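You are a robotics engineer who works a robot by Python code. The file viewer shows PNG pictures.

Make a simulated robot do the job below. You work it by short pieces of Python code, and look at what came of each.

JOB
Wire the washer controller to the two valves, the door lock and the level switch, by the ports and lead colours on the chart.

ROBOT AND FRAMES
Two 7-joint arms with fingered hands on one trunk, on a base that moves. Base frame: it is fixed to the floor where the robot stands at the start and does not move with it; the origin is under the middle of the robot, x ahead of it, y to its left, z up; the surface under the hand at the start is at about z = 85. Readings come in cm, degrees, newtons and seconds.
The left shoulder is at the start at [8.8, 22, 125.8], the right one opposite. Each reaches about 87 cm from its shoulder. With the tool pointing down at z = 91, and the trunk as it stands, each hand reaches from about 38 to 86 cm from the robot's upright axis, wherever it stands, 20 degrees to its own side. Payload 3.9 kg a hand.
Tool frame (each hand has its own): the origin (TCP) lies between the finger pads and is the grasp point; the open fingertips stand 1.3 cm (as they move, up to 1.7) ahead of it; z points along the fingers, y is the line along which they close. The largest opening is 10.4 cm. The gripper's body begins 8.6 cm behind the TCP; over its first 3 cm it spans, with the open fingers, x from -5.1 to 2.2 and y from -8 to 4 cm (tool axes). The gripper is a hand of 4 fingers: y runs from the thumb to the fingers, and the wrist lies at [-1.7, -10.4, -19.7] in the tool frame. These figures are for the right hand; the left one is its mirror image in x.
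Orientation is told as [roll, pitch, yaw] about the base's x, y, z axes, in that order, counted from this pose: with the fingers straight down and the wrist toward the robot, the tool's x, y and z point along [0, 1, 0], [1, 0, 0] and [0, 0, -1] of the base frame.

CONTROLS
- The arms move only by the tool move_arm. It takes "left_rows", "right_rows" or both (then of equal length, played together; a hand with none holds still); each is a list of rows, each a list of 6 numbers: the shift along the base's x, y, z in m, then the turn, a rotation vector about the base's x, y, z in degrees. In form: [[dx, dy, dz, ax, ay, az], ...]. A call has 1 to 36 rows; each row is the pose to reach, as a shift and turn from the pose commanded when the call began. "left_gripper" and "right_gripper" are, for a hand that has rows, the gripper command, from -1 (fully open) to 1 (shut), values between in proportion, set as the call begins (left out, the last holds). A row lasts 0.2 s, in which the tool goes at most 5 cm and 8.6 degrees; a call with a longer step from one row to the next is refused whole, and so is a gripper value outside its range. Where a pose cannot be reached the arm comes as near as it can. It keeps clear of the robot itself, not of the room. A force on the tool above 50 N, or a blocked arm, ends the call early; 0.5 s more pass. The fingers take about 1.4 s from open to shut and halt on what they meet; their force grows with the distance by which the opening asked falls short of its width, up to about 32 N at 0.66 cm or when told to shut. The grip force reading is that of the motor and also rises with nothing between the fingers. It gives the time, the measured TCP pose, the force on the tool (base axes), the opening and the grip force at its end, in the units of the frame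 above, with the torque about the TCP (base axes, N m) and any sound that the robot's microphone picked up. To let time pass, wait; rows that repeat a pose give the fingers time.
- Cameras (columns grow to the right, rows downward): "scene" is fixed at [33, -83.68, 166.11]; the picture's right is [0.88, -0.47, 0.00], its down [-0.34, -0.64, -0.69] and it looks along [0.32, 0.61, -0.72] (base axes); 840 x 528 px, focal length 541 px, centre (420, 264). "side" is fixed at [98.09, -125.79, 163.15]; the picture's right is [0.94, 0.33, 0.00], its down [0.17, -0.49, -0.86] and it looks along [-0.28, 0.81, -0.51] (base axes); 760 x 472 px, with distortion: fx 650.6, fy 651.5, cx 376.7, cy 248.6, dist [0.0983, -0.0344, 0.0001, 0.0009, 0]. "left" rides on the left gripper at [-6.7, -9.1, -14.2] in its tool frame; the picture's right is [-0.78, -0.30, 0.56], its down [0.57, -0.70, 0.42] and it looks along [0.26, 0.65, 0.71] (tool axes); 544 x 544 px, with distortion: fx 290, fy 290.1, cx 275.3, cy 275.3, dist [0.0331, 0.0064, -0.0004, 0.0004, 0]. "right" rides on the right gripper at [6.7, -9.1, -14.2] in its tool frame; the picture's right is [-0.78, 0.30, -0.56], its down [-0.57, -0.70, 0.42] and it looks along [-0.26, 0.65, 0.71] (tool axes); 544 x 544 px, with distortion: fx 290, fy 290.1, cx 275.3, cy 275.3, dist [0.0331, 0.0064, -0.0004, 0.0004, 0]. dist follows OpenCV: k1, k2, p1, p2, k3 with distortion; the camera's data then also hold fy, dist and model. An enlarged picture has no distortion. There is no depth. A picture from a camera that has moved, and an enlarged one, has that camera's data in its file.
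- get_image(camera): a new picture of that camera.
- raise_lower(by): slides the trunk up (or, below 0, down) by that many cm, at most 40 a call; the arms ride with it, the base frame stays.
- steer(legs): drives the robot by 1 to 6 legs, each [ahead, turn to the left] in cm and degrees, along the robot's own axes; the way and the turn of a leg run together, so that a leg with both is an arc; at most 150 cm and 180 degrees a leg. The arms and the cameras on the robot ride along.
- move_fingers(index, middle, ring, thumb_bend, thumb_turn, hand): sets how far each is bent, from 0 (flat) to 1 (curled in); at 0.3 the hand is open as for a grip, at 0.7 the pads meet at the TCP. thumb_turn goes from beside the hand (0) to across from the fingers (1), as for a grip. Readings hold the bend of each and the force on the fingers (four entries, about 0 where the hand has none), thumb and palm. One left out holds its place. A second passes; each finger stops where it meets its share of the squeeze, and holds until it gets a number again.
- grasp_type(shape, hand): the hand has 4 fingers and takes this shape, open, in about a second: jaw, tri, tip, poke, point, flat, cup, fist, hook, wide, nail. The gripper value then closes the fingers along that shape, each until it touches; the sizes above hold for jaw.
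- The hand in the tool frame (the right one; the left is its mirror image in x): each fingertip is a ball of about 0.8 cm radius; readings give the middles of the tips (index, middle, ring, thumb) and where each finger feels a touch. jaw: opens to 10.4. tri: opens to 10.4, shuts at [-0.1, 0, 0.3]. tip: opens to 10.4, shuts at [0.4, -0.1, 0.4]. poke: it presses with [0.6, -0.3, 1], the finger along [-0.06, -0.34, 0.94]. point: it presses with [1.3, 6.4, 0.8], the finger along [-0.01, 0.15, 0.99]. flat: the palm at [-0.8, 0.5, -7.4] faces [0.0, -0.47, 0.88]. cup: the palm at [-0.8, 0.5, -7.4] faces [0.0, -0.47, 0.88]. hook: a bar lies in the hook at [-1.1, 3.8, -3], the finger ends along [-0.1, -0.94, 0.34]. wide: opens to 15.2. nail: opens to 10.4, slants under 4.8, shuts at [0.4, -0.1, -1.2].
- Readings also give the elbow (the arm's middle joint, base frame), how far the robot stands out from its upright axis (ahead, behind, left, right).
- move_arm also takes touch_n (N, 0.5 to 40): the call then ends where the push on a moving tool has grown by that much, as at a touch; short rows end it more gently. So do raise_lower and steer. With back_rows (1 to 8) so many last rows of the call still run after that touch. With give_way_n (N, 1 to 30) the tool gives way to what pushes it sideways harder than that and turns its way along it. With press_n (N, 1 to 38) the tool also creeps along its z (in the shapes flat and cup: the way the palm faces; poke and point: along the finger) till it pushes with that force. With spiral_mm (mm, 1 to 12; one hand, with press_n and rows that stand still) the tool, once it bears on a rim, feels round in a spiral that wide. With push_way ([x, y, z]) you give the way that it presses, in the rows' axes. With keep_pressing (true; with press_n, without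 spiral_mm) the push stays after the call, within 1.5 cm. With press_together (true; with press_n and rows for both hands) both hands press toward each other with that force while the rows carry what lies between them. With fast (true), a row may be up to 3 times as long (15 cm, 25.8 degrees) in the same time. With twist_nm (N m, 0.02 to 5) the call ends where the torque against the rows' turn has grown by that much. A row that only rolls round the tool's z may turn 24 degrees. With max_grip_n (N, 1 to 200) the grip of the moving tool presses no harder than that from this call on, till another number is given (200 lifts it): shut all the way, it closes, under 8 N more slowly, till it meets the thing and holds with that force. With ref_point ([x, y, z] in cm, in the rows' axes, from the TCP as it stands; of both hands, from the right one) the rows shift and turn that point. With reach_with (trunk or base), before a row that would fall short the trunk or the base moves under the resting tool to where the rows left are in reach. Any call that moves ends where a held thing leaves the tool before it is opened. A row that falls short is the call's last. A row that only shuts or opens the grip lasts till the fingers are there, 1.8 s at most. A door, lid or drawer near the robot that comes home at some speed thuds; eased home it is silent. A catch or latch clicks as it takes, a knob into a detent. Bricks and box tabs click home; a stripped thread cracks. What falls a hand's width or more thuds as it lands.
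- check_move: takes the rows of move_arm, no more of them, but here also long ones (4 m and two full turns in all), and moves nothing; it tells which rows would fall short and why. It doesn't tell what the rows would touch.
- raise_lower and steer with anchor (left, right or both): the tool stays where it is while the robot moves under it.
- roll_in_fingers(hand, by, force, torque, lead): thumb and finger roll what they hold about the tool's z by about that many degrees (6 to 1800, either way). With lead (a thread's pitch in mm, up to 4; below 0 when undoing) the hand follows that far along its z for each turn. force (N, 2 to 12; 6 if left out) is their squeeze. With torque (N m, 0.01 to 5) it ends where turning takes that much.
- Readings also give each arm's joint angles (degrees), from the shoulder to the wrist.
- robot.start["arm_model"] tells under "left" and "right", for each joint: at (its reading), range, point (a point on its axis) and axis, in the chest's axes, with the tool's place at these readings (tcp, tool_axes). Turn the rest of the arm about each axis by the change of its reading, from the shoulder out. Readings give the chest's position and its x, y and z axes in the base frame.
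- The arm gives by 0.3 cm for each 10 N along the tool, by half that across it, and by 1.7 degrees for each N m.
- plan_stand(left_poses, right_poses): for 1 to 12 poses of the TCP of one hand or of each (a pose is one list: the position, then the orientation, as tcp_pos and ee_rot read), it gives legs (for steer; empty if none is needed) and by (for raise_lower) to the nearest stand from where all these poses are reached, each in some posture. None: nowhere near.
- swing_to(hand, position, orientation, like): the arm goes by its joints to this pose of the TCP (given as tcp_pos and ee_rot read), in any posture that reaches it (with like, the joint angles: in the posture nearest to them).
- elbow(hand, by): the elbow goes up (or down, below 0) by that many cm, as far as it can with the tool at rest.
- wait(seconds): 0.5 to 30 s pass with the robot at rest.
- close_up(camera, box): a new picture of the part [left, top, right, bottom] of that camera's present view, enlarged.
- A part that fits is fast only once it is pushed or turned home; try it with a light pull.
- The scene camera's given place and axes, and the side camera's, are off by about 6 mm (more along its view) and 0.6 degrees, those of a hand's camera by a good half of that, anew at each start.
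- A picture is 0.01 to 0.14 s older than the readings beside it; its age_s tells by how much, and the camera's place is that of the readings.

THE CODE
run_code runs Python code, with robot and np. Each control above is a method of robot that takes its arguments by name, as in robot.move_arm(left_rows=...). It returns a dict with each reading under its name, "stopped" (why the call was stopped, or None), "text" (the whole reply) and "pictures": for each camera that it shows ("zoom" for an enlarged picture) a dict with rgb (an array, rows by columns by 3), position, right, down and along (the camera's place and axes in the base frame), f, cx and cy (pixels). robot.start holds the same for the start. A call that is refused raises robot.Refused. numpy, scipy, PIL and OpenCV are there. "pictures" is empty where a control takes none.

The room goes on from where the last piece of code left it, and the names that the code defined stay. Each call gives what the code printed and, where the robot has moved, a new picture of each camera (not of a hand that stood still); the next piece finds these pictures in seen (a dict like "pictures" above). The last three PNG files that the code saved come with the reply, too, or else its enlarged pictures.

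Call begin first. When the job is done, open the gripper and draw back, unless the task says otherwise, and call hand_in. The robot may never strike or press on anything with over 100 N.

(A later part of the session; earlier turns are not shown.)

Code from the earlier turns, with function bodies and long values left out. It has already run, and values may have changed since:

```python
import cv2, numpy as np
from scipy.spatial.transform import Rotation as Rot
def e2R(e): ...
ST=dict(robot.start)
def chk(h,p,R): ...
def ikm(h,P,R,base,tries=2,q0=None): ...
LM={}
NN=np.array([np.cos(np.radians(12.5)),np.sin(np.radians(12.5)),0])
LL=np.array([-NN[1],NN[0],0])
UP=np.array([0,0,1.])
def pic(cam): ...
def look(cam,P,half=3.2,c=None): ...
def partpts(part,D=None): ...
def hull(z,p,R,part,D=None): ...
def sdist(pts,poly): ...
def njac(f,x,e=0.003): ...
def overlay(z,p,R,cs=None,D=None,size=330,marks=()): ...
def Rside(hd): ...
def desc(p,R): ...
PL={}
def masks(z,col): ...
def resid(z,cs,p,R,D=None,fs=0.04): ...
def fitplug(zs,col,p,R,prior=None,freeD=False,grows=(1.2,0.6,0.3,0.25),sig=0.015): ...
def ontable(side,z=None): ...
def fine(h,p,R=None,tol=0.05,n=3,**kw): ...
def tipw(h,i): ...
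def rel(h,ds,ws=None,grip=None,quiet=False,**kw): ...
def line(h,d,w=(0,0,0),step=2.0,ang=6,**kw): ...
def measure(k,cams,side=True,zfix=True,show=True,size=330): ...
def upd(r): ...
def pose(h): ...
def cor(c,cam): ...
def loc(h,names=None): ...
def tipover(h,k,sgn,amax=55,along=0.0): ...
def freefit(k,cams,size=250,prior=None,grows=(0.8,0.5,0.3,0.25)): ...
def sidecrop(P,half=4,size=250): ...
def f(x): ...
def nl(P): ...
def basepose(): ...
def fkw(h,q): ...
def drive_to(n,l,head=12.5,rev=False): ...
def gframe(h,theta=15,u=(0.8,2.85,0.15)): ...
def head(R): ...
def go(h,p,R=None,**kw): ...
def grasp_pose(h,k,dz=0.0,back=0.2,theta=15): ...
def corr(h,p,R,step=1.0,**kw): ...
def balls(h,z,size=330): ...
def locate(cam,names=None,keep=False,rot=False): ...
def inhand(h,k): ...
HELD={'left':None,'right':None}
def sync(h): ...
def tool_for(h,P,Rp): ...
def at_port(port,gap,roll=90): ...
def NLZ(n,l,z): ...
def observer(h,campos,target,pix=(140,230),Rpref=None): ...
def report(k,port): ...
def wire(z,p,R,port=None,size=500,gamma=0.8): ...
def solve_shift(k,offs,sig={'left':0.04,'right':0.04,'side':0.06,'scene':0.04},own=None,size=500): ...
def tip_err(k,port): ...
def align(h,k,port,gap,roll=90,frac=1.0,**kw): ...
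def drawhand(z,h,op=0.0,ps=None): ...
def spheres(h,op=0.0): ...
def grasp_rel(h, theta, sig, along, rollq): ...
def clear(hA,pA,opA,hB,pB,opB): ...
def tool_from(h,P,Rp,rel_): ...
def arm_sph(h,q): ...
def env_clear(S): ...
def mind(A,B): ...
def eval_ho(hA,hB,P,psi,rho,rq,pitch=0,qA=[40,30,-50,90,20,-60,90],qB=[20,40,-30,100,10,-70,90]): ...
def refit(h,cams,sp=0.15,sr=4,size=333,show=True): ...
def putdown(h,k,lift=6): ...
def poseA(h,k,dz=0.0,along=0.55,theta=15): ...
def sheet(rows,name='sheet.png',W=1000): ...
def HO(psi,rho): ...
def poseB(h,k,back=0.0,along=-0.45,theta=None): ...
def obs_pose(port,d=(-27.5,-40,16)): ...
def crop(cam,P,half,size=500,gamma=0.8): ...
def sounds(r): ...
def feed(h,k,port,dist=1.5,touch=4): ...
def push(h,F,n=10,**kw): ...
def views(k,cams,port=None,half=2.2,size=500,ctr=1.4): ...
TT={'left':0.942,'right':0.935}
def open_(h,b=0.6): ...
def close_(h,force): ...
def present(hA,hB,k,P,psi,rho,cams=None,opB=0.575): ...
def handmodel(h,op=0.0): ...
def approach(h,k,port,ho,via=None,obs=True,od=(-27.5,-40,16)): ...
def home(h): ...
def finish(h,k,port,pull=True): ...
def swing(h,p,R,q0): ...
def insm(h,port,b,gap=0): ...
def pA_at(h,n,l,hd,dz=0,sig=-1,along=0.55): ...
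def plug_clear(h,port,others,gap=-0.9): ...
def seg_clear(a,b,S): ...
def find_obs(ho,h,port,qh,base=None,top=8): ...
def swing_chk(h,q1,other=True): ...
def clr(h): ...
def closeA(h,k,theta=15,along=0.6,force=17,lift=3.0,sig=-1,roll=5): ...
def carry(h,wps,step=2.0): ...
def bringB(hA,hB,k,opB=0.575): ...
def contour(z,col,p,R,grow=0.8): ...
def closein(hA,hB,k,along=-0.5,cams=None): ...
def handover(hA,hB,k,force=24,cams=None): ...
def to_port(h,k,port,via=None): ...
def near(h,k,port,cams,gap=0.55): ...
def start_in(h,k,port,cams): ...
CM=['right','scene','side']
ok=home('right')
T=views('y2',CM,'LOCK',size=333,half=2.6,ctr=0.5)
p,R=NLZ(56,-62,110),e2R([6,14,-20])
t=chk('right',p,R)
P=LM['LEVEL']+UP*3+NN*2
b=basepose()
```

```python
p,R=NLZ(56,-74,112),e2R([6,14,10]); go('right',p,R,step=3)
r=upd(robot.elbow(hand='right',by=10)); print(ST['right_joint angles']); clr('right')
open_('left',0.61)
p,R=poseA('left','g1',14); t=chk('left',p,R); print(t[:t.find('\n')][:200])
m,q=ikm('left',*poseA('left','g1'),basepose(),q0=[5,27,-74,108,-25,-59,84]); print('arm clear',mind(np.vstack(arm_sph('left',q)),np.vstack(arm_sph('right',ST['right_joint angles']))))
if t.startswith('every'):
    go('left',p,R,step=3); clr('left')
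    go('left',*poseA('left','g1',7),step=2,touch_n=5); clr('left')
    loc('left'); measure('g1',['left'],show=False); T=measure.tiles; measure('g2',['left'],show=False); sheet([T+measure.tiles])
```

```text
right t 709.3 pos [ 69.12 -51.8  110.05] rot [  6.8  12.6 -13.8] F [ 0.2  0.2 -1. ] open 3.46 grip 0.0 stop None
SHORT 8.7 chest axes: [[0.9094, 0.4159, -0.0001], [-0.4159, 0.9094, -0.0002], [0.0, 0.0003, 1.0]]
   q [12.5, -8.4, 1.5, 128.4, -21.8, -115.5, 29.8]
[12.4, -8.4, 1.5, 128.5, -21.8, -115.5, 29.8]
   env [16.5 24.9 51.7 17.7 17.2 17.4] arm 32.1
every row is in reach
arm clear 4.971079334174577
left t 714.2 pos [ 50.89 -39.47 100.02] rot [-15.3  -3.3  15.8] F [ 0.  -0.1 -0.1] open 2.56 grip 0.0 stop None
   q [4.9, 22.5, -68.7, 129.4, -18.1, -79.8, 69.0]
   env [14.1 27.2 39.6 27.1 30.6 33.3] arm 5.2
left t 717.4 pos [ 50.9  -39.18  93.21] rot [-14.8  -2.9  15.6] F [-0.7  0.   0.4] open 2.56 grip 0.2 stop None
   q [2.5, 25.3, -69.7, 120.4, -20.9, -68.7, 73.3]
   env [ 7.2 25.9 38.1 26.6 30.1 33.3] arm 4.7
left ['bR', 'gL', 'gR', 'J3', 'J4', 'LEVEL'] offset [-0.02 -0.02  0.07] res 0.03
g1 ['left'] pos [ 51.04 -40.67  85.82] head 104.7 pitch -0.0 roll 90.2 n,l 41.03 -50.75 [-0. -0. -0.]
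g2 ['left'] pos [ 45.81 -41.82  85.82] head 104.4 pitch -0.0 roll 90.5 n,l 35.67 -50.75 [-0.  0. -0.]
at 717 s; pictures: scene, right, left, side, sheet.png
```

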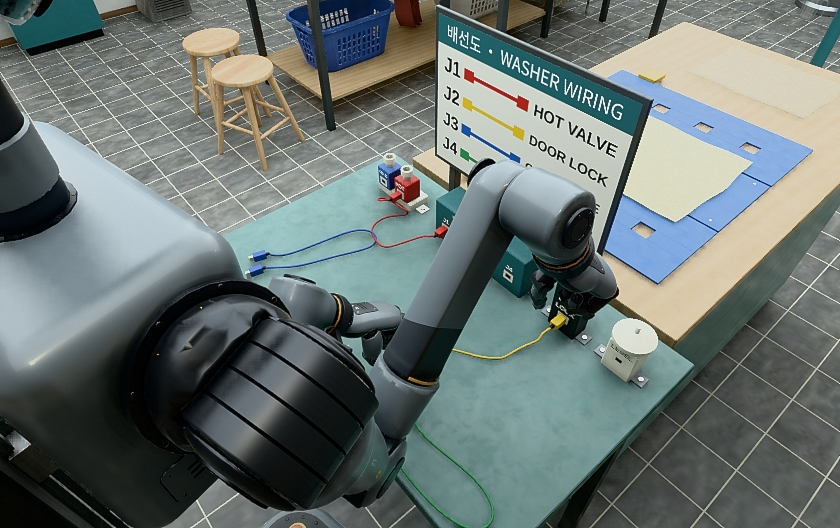

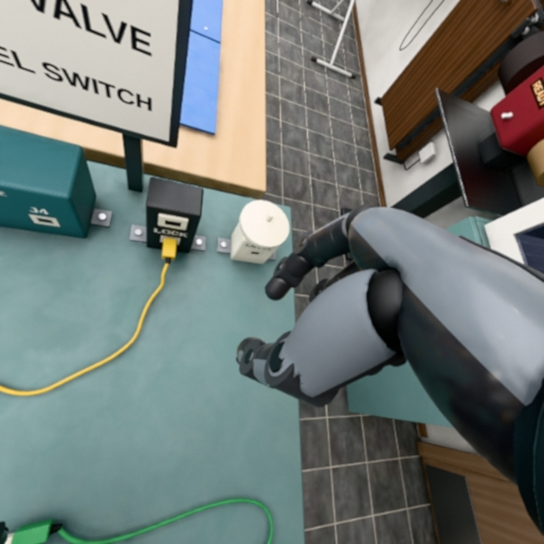

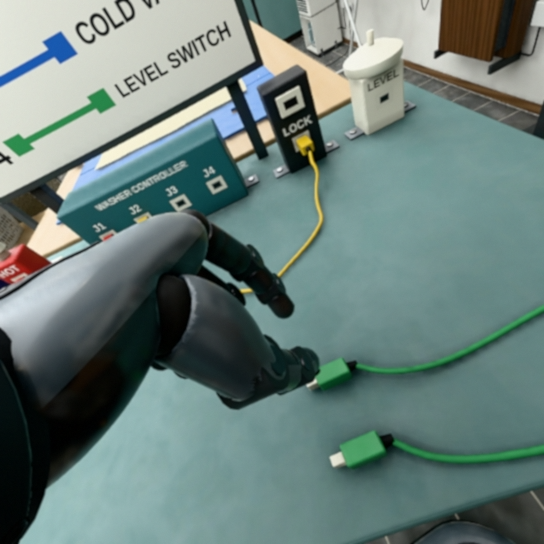

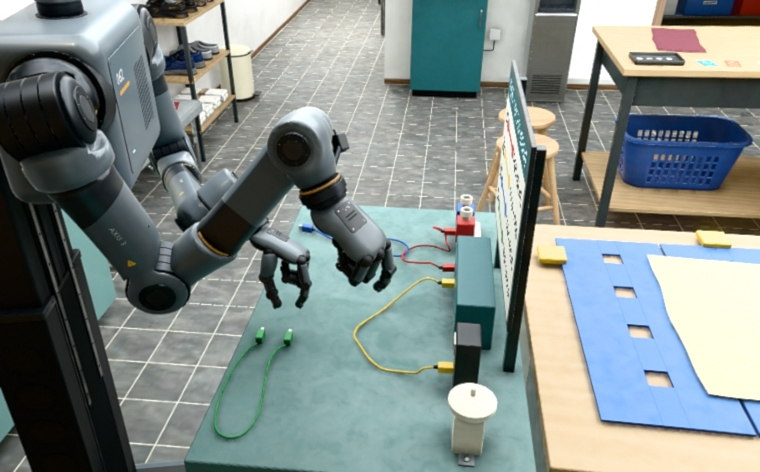

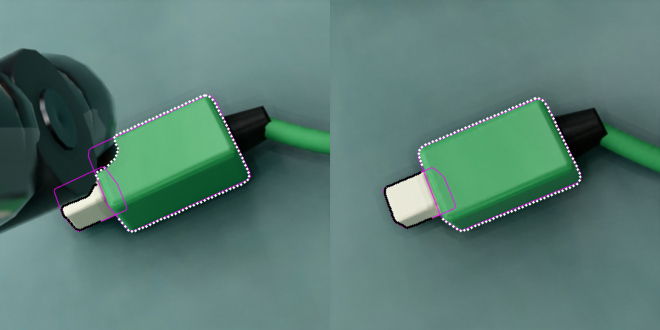

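```python
p1,R1=NLZ(57,-70,111),e2R([15,20,5]); m,q1=ikm('right',p1,R1,basepose(),q0=[15,55,-25,120,60,-85,60]); print(round(m),q1.round(0))
e,a=swing_chk('right',q1)
if e>5 and a>3:
    swing('right',p1,R1,q1); clr('right')
    loc('left'); measure('g1',['left'],show=False)
    go('left',*poseA('left','g1',3),step=1.5,touch_n=4); clr('left')
    ok=closeA('left','g1'); print(ok)
    if ok:
        loc('left'); refit('left',['left','scene','side'],sp=0.3,sr=8)
        print('A tips in plug frame',[PL['g1'][1].T@(tipw('left',i)-PL['g1'][0]) for i in(0,3)])
```

```text
11 [ -7.  85.   2. 133.  74. -71.  69.]
swing clear env 12.6 arm 4.7
Traceback (most recent call last):
  File "code133", line 5, in <module>
    swing('right',p1,R1,q1); clr('right')
    ~~~~~^^^^^^^^^^^^^^^^^^
  File "code90", line 5, in swing
    r=upd(robot.swing_to(hand=h,position=[float(x) for x in p],orientation=[float(x) for x in R2e(R)],like=[float(x) for x in q])); print('swing',round(m),r['stopped'],ST[h+'_joint angles'])
          ~~~~~~~~~~~~~~^^^^^^^^^^^^^^^^^^^^^^^^^^^^^^^^^^^^^^^^^^^^^^^^^^^^^^^^^^^^^^^^^^^^^^^^^^^^^^^^^^^^^^^^^^^^^^^^^^^^^^^^^
Refused: it found no way there; nothing moved
at 717 s; pictures: scene, side
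```

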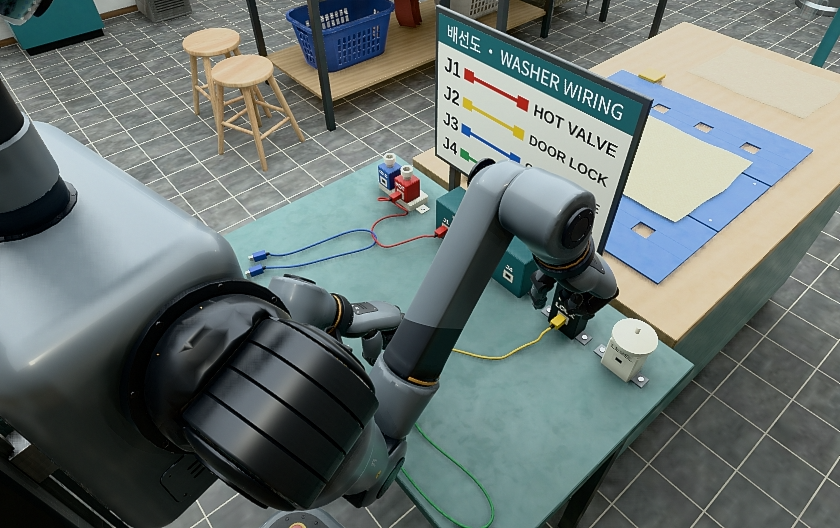

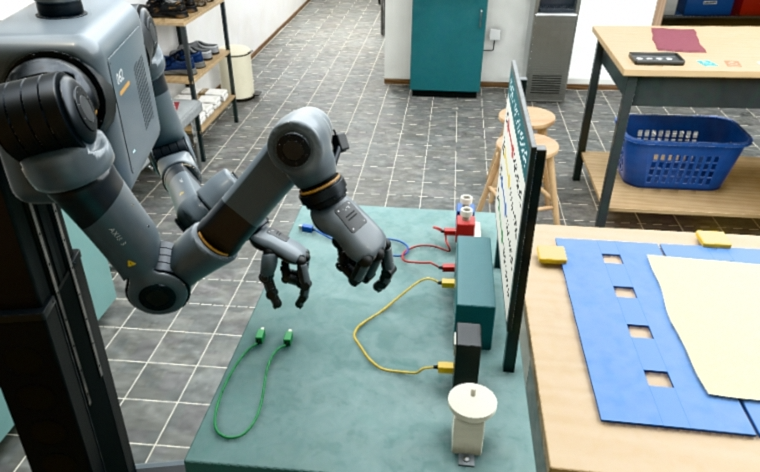

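```python
p,R=NLZ(60,-66,111),e2R([6,-12,-14]); t=chk('right',p,R); print(t[:t.find('\n')][:200])
go('right',p,R,step=2,touch_n=5); clr('right')
r=upd(robot.elbow(hand='right',by=14)); print(ST['right_joint angles'],ST['right_elbow']); clr('right')
```

```text
every row is in reach
right t 719.5 pos [ 72.83 -51.43 110.98] rot [  5.7 -12.3 -13.7] F [ 0.5  0.  -0.2] open 3.46 grip 0.0 stop None
   q [0.9, 11.1, -15.3, 131.8, -25.7, -94.9, 48.3]
   env [16.7 24.2 50.2 16.2 15.7 15. ] arm 11.1
[10.2, 61.0, -31.3, 138.6, 6.8, -97.3, 91.8] [48.22, -83.76, 119.42]
   env [24.5 24.2 50.2 16.2 15.7 15. ] arm 19.5
at 721 s; pictures: scene, right, side
```

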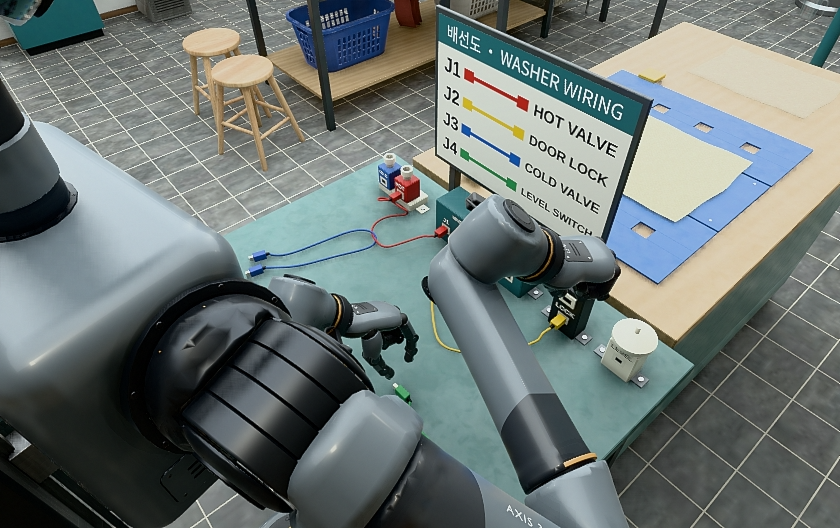

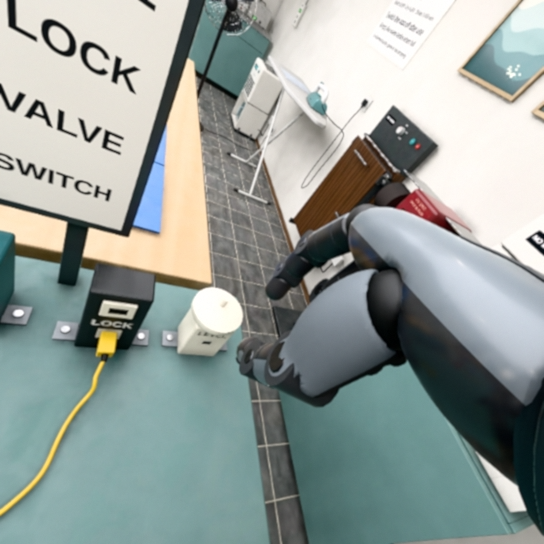

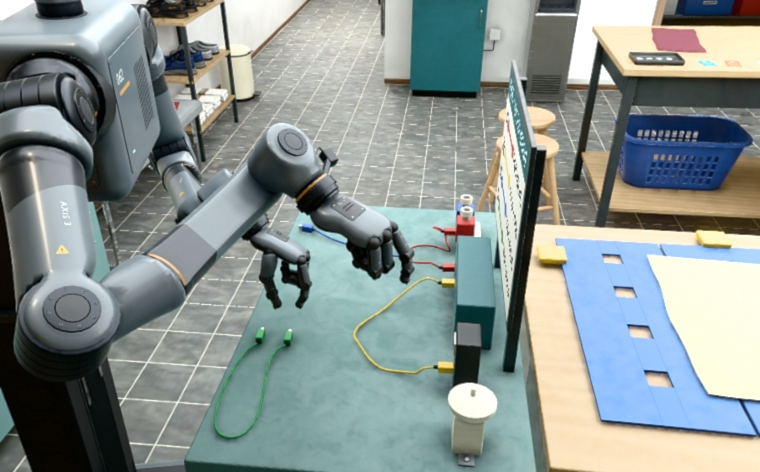

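```python
loc('left'); measure('g1',['left'],show=False)
go('left',*poseA('left','g1',3),step=1.5,touch_n=4); clr('left')
ok=closeA('left','g1',along=0.7); print(ok)
if ok:
    loc('left'); refit('left',['left','scene','side'],sp=0.3,sr=8)
    print('A tips in plug frame',[PL['g1'][1].T@(tipw('left',i)-PL['g1'][0]) for i in(0,3)])
```

```text
left ['bR', 'gL', 'gR', 'J3', 'J4', 'LEVEL'] offset [-0.04  0.    0.02] res 0.03
g1 ['left'] pos [ 51.04 -40.66  85.82] head 104.6 pitch -0.0 roll 90.2 n,l 41.03 -50.75 [-0. -0. -0.]
left t 723.3 pos [ 50.87 -39.18  89.25] rot [-15.   -3.1  15.3] F [ 0.2  0.  -0.7] open 2.56 grip 0.1 stop None
   q [1.7, 25.6, -70.5, 113.8, -23.4, -61.7, 76.7]
   env [ 3.2 25.9 38.  26.6 30.1 33.4] arm 22.4
left t 724.7 pos [ 50.94 -39.08  86.66] rot [-14.9   1.7  15.5] F [ 1.1 -0.4  0.3] open 2.56 grip 0.0 stop None
touch stopped in row 8  [[-0.44, 2.05, 1.32], None, None, None] z -0.37203680547246165
pre [-0.8, 1.65, 0.35] [-0.86, -1.92, 0.32] 2.01 [0.1, 0.0, 0.1, 0.0, 0.1, 0.1]
left closed [12.2, 0.0, 0.1, 0.0, 12.4, 0.0] [-0.84, 1.63, 0.4] [-0.89, -0.7, 0.13] [0.63, 1.0, 1.0, 0.67, 0.97] 0.93
left t 731.7 pos [ 50.77 -39.18  89.11] rot [-14.9   1.6  15.5] F [0.  0.4 0.7] open 0.93 grip 11.9 stop None
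[12.1, 0.0, 0.1, 0.0, 12.1, 0.1]
True
left ['gR', 'J3', 'J4', 'LEVEL'] offset [-0.02 -0.04  0.13] res 0.07
g1 pos [ 51.62 -40.5   88.92] head 98.4 pitch -0.1 roll 104.2 [ 0.02  0.02  0.02 -0.02 -0.02 -0.02 -0.01 -0.01 -0.  ]
in hand [-1.33  0.52  0.65]
A tips in plug frame [array([0.68, 0.36, 1.  ]), array([ 0.41,  0.12, -1.32])]
at 732 s; pictures: scene, left, side, sheet.png
```

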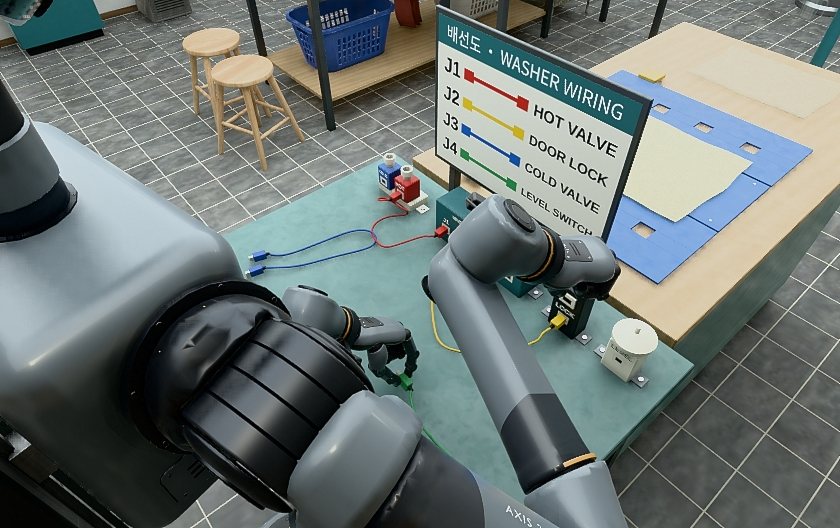

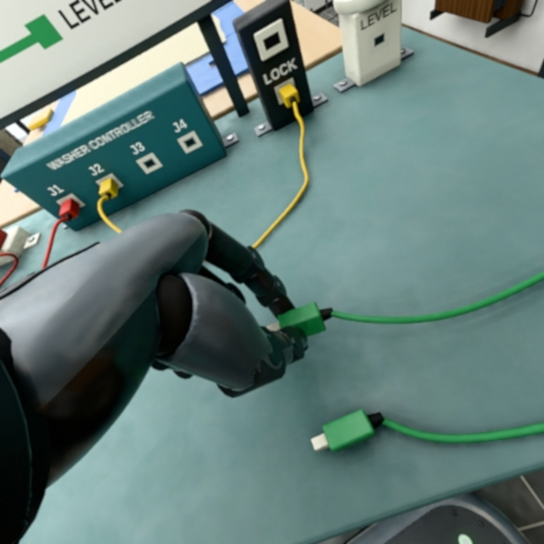

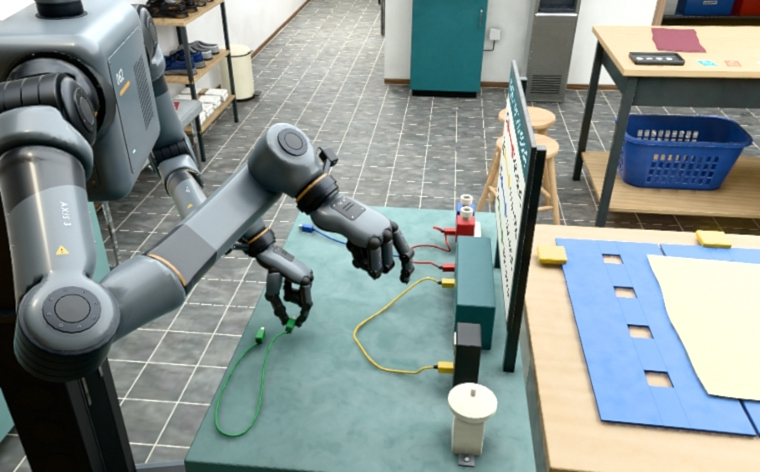

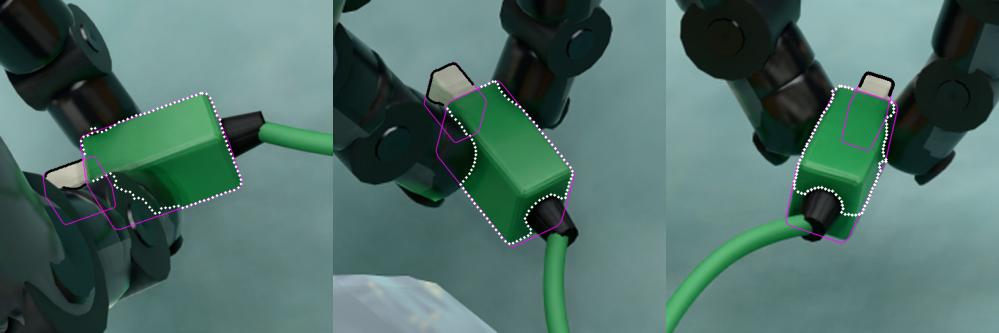

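```python
def bringB(hA,hB,k,opB=0.575,cams=None):
    sync(hA); upd(robot.move_fingers(index=opB,thumb_bend=opB-0.02,thumb_turn=TT[hB],middle=1.0,ring=1.0,hand=hB))
    p,R=poseB(hB,k,11); t=chk(hB,p,R); print(t[:t.find('\n')][:200])
    if not t.startswith('every'): return False
    go(hB,p,R,step=3); clr(hB)
    p,R=poseB(hB,k,3.0); go(hB,p,R,step=1.5,touch_n=4); clr(hB)
    loc(hA); loc(hB); bringB.old=HELD[hA]
    T=refit(hA,cams or [hA,hB,'scene'],size=333,show=False,sp=0.15,sr=2); print(ST[hB+'_fingertips'],ST[hA+'_finger forces'])
    print('A tips in plug frame',[PL[k][1].T@(tipw(hA,i)-PL[k][0]) for i in(0,3)])
    for al in(-0.45,-0.55): print(al,[round(float(clear(hA,pose(hA),None,hB,poseB(hB,k,bk,al),None)[0]),2) for bk in(0,0.5,1,2)])
    sheet([T]); return True
if carry('left',[(47,-51,95,98,104),(54,-52,96,97,45)]):
    NONOSE={'left','right'}
    bringB('left','right','g1')
```

```text
left t 735.5 pos [ 56.21 -38.34  95.21] rot [-15.1   1.6  15.1] F [-1.3 -0.2  0. ] open 0.93 grip 12.4 stop None
   q [11.3, 19.5, -63.4, 116.9, -6.4, -74.8, 67.7]
   env [ 9.3 20.6 34.8 21.1 25.4 27.8] arm 13.9
left t 739.0 pos [ 63.18 -37.82  95.6 ] rot [-26.4 -57.   20. ] F [-0.3  0.4 -0.8] open 0.86 grip 12.0 stop None
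   q [12.4, 23.0, -67.3, 82.9, -102.9, -46.9, 144.2]
   env [ 6.6 16.7 34.1 17.  21.5 23.9] arm 16.4
every row is in reach
right t 742.7 pos [ 71.52 -43.65 103.23] rot [36.4 42.6  4.3] F [ 0.7 -0.7 -0.8] open 3.83 grip 0.1 stop None
   q [12.1, 41.8, -10.3, 112.1, 65.0, -88.4, 74.2]
   env [16.  13.7 42.1  7.8  8.7 11.3] arm 8.7
right t 746.3 pos [ 65.89 -41.31  98.01] rot [35.8 42.   3.8] F [ 0.5 -0.1 -0.4] open 3.83 grip 0.1 stop None
   q [4.6, 39.3, -17.9, 117.6, 55.9, -81.3, 77.5]
   env [10.7 12.8 39.9  9.5 10.7 16.3] arm 1.3
left ['rL', 'J3', 'J4', 'LEVEL'] offset [ 0.03 -0.12 -0.14] res 0.03
right ['J3', 'J4'] offset [ 0.07 -0.02 -0.  ] res 0.0
g1 pos [ 63.87 -39.04  96.11] head 96.8 pitch 1.3 roll 43.9 [ 0.   -0.02  0.   -0.02  0.03  0.01  0.   -0.02 -0.01]
in hand [-1.2   0.69  0.47]
[[0.93, 2.5, 0.49], [-1.05, -0.69, -5.64], [-3.04, -0.89, -6.2], [0.93, -2.89, 0.23]] [11.7, 0.0, 0.0, 0.0, 11.8, 0.0]
A tips in plug frame [array([0.44, 0.16, 0.89]), array([ 0.38, -0.05, -1.41])]
-0.45 [0.21, 0.09, 0.07, 0.38]
-0.55 [0.27, 0.17, 0.16, 0.48]
at 746 s; pictures: scene, right, left, side, sheet.png
```

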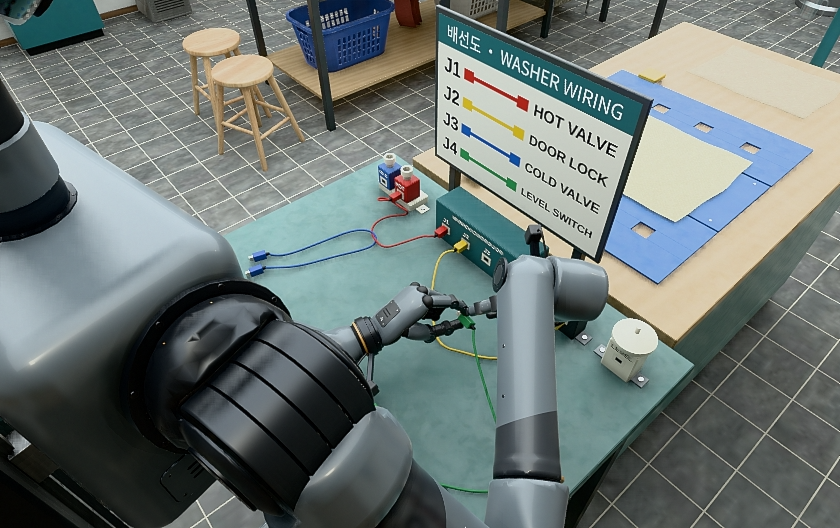

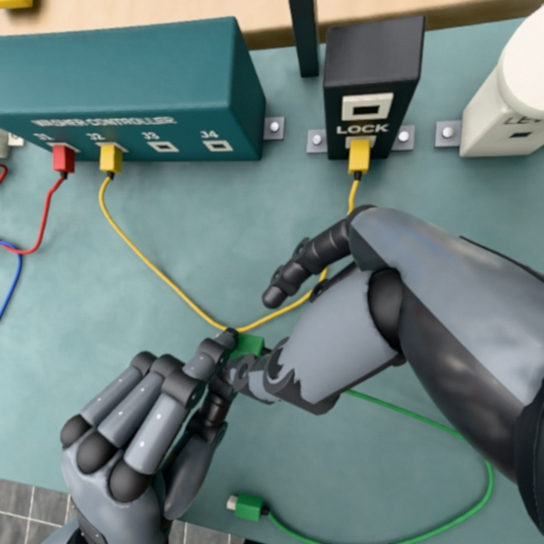

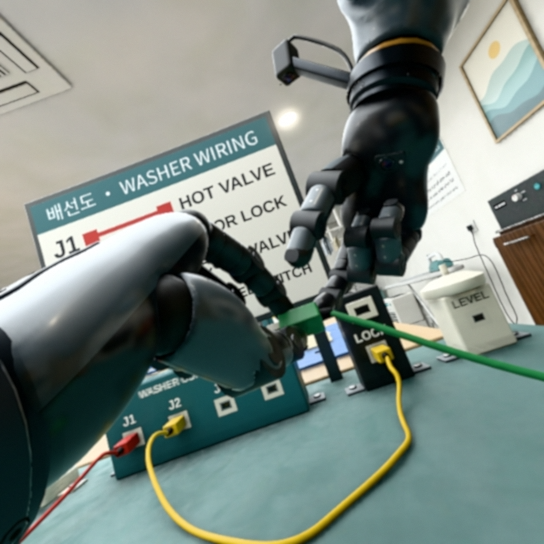

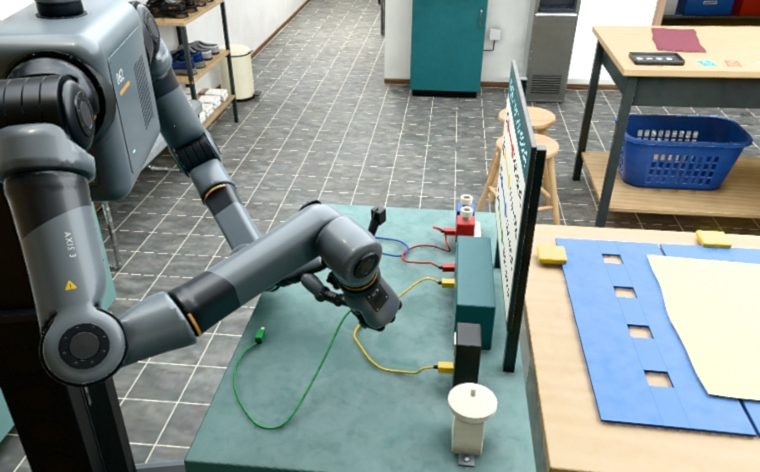

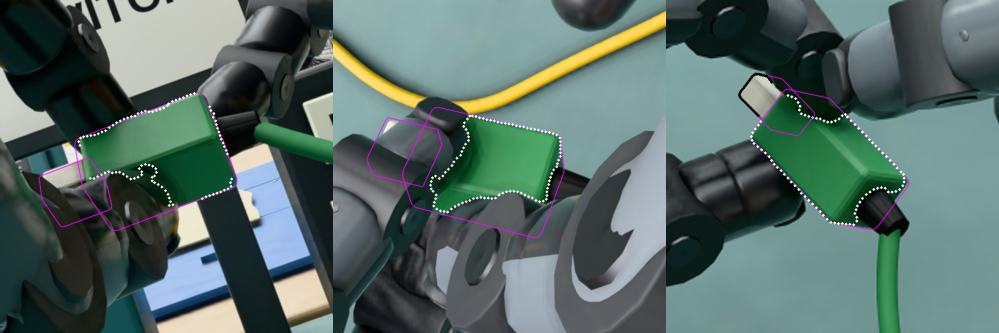

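```python
def closein(hA,hB,k,along=-0.5,cams=None):
    cl=[clear(hA,pose(hA),None,hB,poseB(hB,k,bk,along),None) for bk in(0,0.5,1,2)]; print([(round(float(c[0]),2),int(c[1]),int(c[2])) for c in cl])
    if min(c[0] for c in cl)<0.1: return
    p,R=poseB(hB,k,0,along); r=corr(hB,p,R,step=0.3,touch_n=3)
    print(ST[hB+'_touch'],ST[hA+'_finger forces'])
    loc(hA); loc(hB); cams=cams or [hA,hB,'scene']
    p,R=poseB(hB,k,0,along); e=PL[k][1].T@(pose(hB)[0]-p); print('err in plug frame',e,np.degrees(Rot.from_matrix(R@pose(hB)[1].T).as_rotvec()))
    sheet([[overlay(balls(hB,look(c,PL[k][0],4)),*PL[k],size=333) for c in cams]]); return e
e=closein('left','right','g1',-0.52)
```

```text
[(0.25, 1, 11), (0.14, 1, 11), (0.14, 1, 11), (0.45, 1, 11)]
right t 749.0 pos [ 63.78 -40.39  95.61] rot [34.7 41.4  3.1] F [0.  1.1 0.8] open 3.83 grip 0.0 stop None
None [11.7, 0.0, 0.1, 0.0, 11.8, 0.0]
left ['rL', 'J3', 'J4', 'LEVEL'] offset [ 0.03 -0.12 -0.14] res 0.03
right ['J3', 'J4'] offset [-0.1  -0.03 -0.04] res 0.0
err in plug frame [-0.02  0.04 -0.43] [-0.15 -0.13  0.02]
at 749 s; pictures: scene, right, side, sheet.png
```

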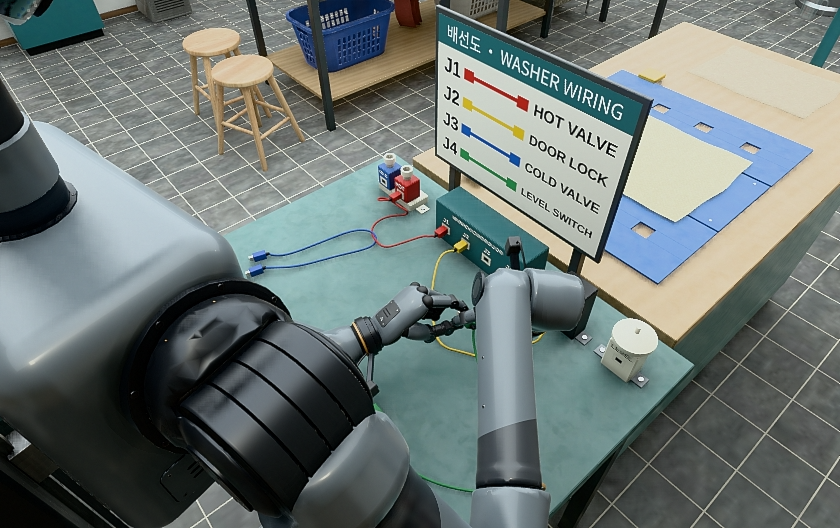

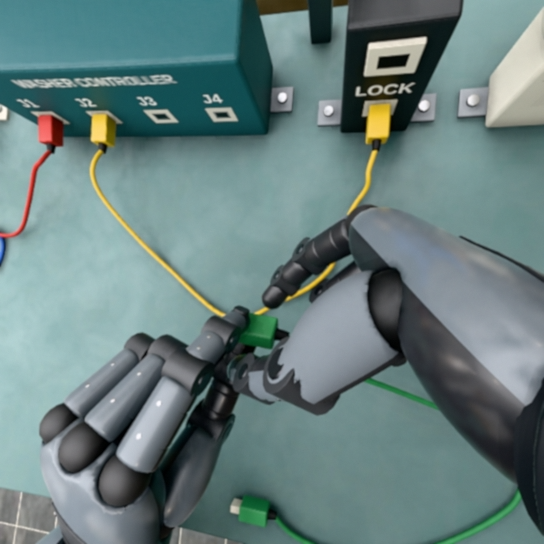

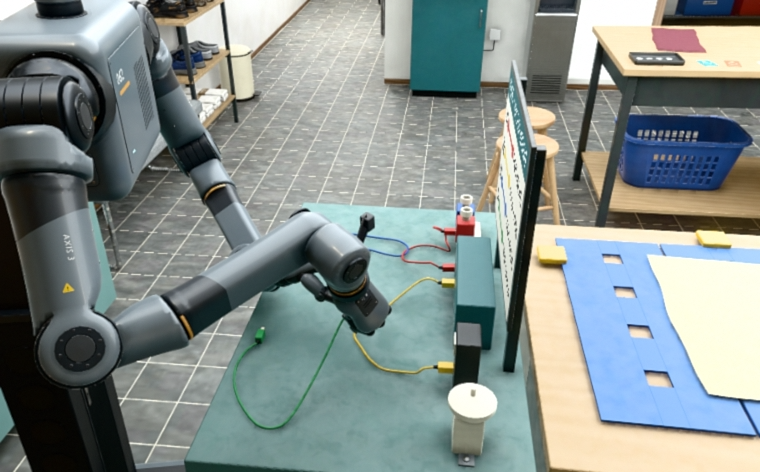

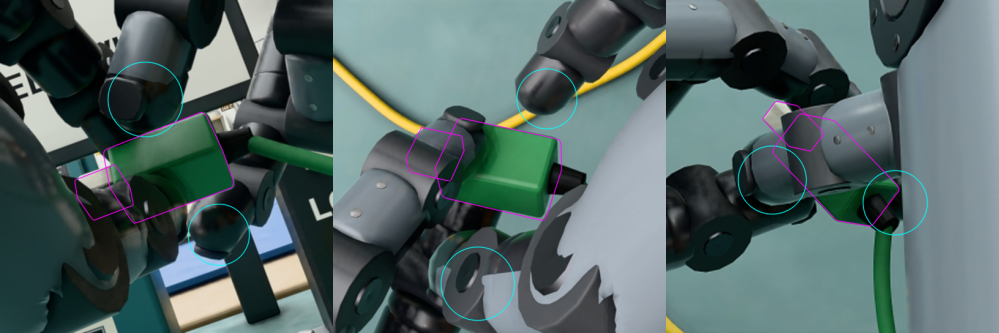

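```python
line('right',PL['g1'][1]@(-e*0.75),touch_n=3)
NONOSE={'left'}
ok=handover('left','right','g1',cams=['right','left','scene']); print(ok)
```

```text
right t 749.5 pos [ 64.18 -40.48  95.96] rot [34.6 41.4  3. ] F [0.8 0.2 0. ] open 3.83 grip 0.1 stop None
[0.82, 1.76, 0.47] [0.93, -2.26, 0.29] [0.0, 0.0, 0.1, 0.1, 0.1, 0.1]
right closed [13.0, 0.1, 0.0, 0.0, 17.9, 0.0] [0.88, 1.53, 0.33] [0.77, -1.11, 0.24] [0.65, 1.0, 1.0, 0.67, 0.97] 1.16
[-4.1, -0.3, 2.3] | A [11.5, 0.1, 0.0, 0.0, 10.7, 0.1]
right [15.1, 0.0, 0.0, 0.0, 15.1, 0.0] 2.91 None
left t 756.7 pos [ 58.45 -33.21  98.09] rot [-26.3 -56.9  20.3] F [0.  0.5 0.1] open 2.98 grip 0.0 stop None
right [15.1, 0.1, 0.1, 0.0, 15.0, 0.0] [0.85, 1.84, 0.28] [0.89, -0.94, 0.13]
left ['J4', 'LEVEL'] offset [ 0.19  0.   -0.03] res 0.01
right ['J3', 'J4'] offset [0.06 0.04 0.03] res 0.0
g1 pos [ 64.45 -39.06  95.76] head 100.7 pitch -3.6 roll 48.9 [-0.02  0.01  0.    0.   -0.    0.    0.   -0.02 -0.01]
in hand [1.13 0.25 0.74]
tips in plug frame [array([-0.71, -1.45,  0.38]), array([-0.37,  1.3 ,  0.16])]
True
at 757 s; pictures: scene, right, left, side, sheet.png
```

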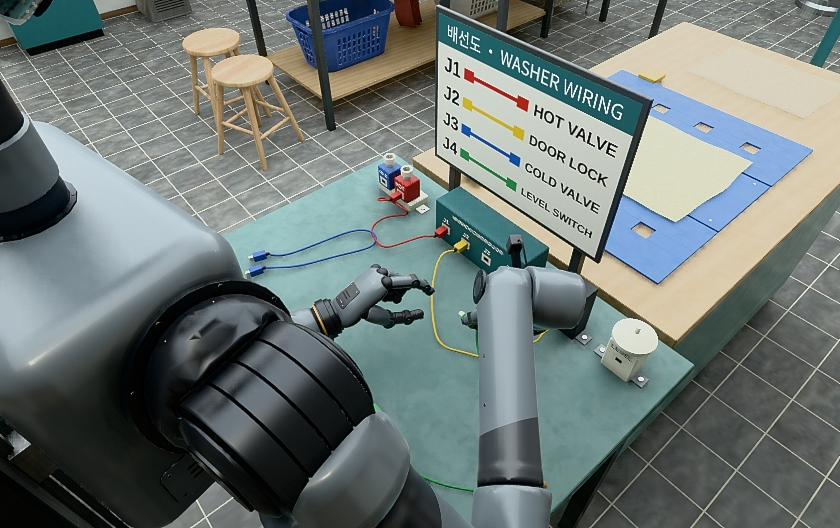

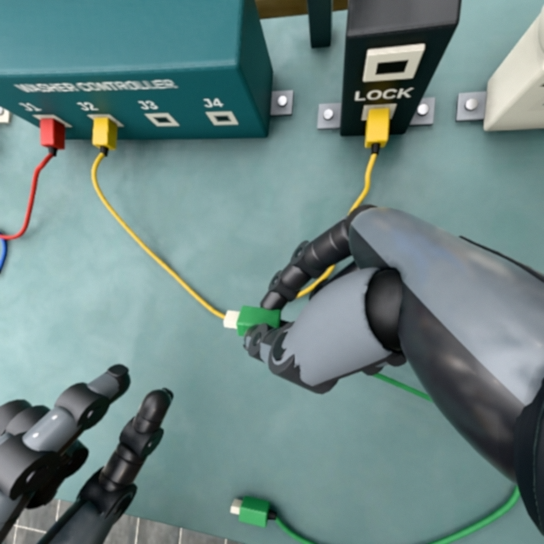

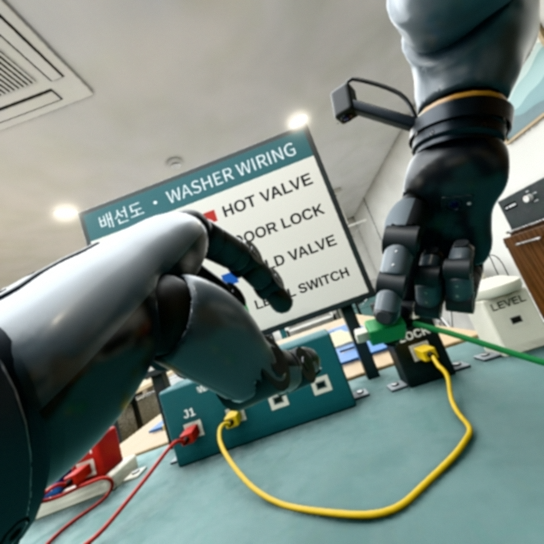

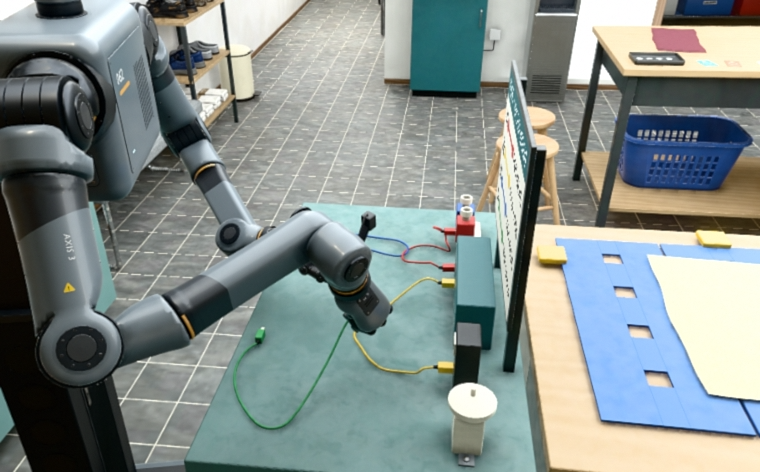

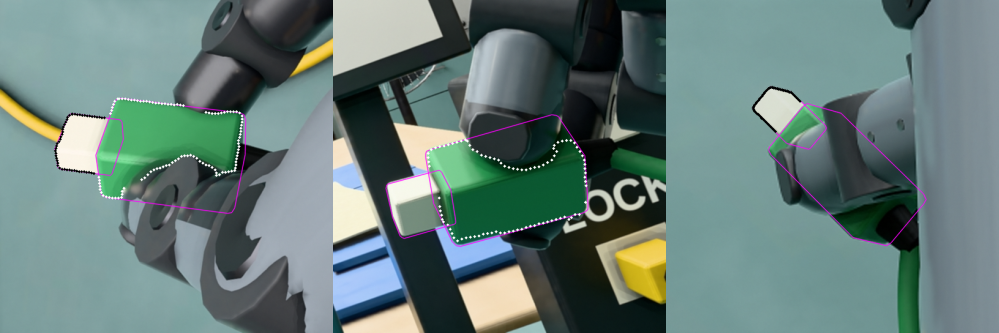

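```python
NONOSE=set()
p,R=pA_at('left',44,-30,112,16); t=chk('left',p,R); print(t[:t.find('\n')][:200])
if t.startswith('every'): go('left',p,R,step=2.5,touch_n=5); clr('left')
p,R=tool_for('right',*at_port('LEVEL',-0.9,0)); m,qh=ikm('right',p,R,basepose(),q0=[6,8,-16,78,-44,-78,142]); print(round(m),qh.round(0),env_clear(np.vstack(arm_sph('right',qh))).round(1))
print(plug_clear('right','LEVEL',['LOCK']))
a,ra,ia=spheres('right',0.5); W=p+a@R.T
# lid of the level switch: disc about n=73.9, radius 3.4, z 93..95.5
X=np.stack([W@NN,W@LL,W[:,2]],1); dr=np.maximum(np.hypot(X[:,0]-73.9,X[:,1]+71)-3.6,0); dz=np.maximum(np.maximum(92.5-X[:,2],X[:,2]-96),0); print('lid',(np.hypot(dr,dz)-ra).min())
```

```text
every row is in reach
left t 764.3 pos [ 48.61 -18.5  102.11] rot [-15.1  -3.3  22.5] F [-0.8  0.5  0.1] open 2.98 grip 0.0 stop None
   q [0.2, 65.1, -43.9, 143.9, 7.4, -59.9, 77.3]
   env [16.3 25.9 27.6 36.5 44.6 31.1] arm 23.2
26 [ 11.   4. -15.  70. -50. -84. 146.] [ 3.1 11.4 38.8  3.6 -0.4  8.5]
({'LOCK': 5.1}, array([ 3.1, 11.4, 39.1,  3.7, -0.4,  8.7]))
lid 1.5196957620820322
at 764 s; pictures: scene, left, side
```

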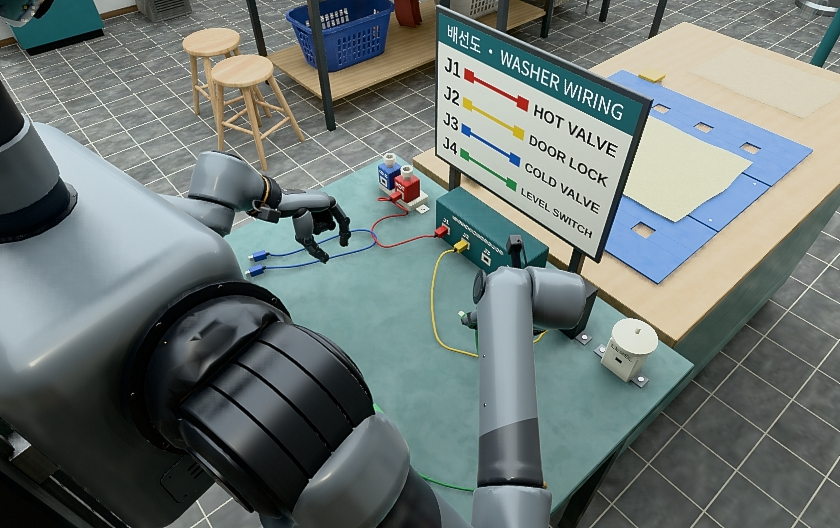

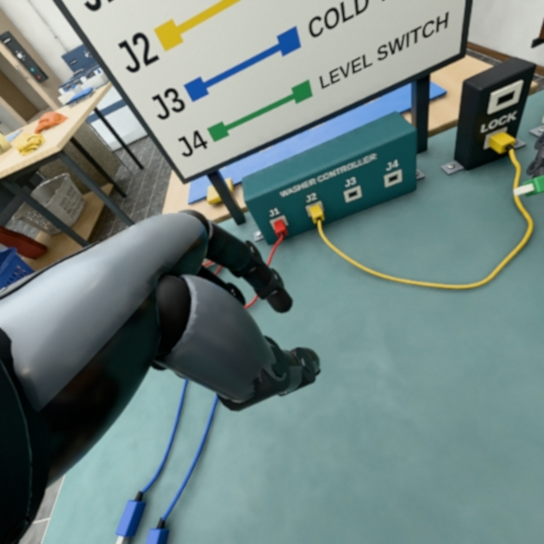

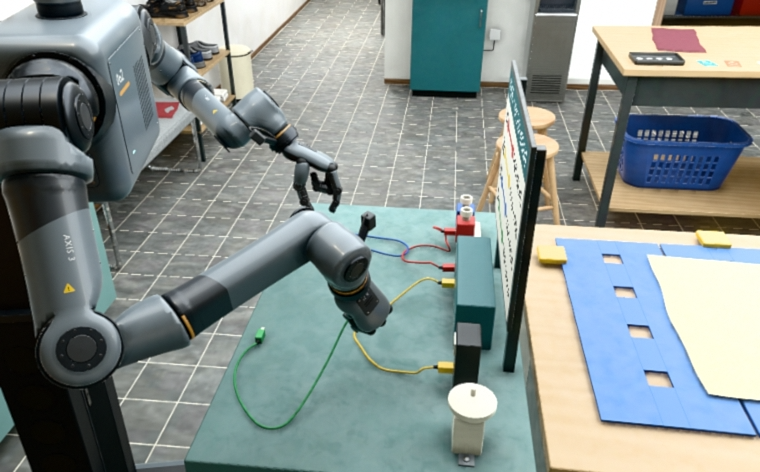

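```python
if to_port('right','g1','LEVEL',[(55,-60,95,60,25)]):
    loc('right'); print(locate('scene',['LEVEL','J4','J3']))
    NONOSE={'scene'}
    refit('right',['right','scene','side'],size=333,show=False,sr=3,sp=0.2); report('g1','LEVEL'); print(ST['right_finger forces'])
    sheet([views('g1',['right','scene','side'],'LEVEL',size=500,half=2.6,ctr=2.2)])
```

```text
right t 767.7 pos [ 65.61 -47.6   95.17] rot [ 34.2  17.1 -39. ] F [-0.1  0.7 -1.2] open 1.15 grip 15.2 stop None
   q [-19.0, 29.8, -28.2, 128.6, -10.8, -72.5, 116.4]
   env [ 9.1 19.1 45.5 14.6 13.7 22. ] arm 25.5
every row is in reach
right t 773.6 pos [ 76.02 -55.51  91.84] rot [ 38.2  -7.4 -85.4] F [ 0.3  0.2 -0.1] open 1.15 grip 15.3 stop None
   q [0.7, 14.0, -27.2, 90.6, -43.1, -96.1, 147.2]
   env [ 6.1 16.6 41.9  9.3  6.4 15.2] arm 22.8
right t 775.9 pos [ 79.61 -54.56  88.92] rot [ 38.   -7.4 -85.3] F [-0.3  0.5  0.7] open 1.15 grip 15.5 stop None
   q [6.9, 12.8, -26.1, 78.7, -41.2, -91.1, 150.4]
   env [ 3.2 12.8 39.9  6.3  2.7 11.6] arm 23.6
right no landmarks
scene ['LEVEL', 'J4', 'J3'] offset [ 0.01  0.02 -0.03] res 0.02
[ 0.01  0.02 -0.03 -0.   -0.    0.  ]
g1 pos [ 80.97 -54.75  89.11] head 12.5 pitch -0.7 roll 0.2 [ 0.04  0.01  0.01 -0.03 -0.04 -0.04 -0.01  0.01  0.02]
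in hand [1.19 0.31 0.73]
tip rel port n,l,z [-2.25  0.04  0.07] yaw err -0.1 pitch -0.7 roll 0.2
[15.3, 0.1, 0.0, 0.0, 15.2, 0.0]
at 776 s; pictures: scene, right, side, sheet.png
```

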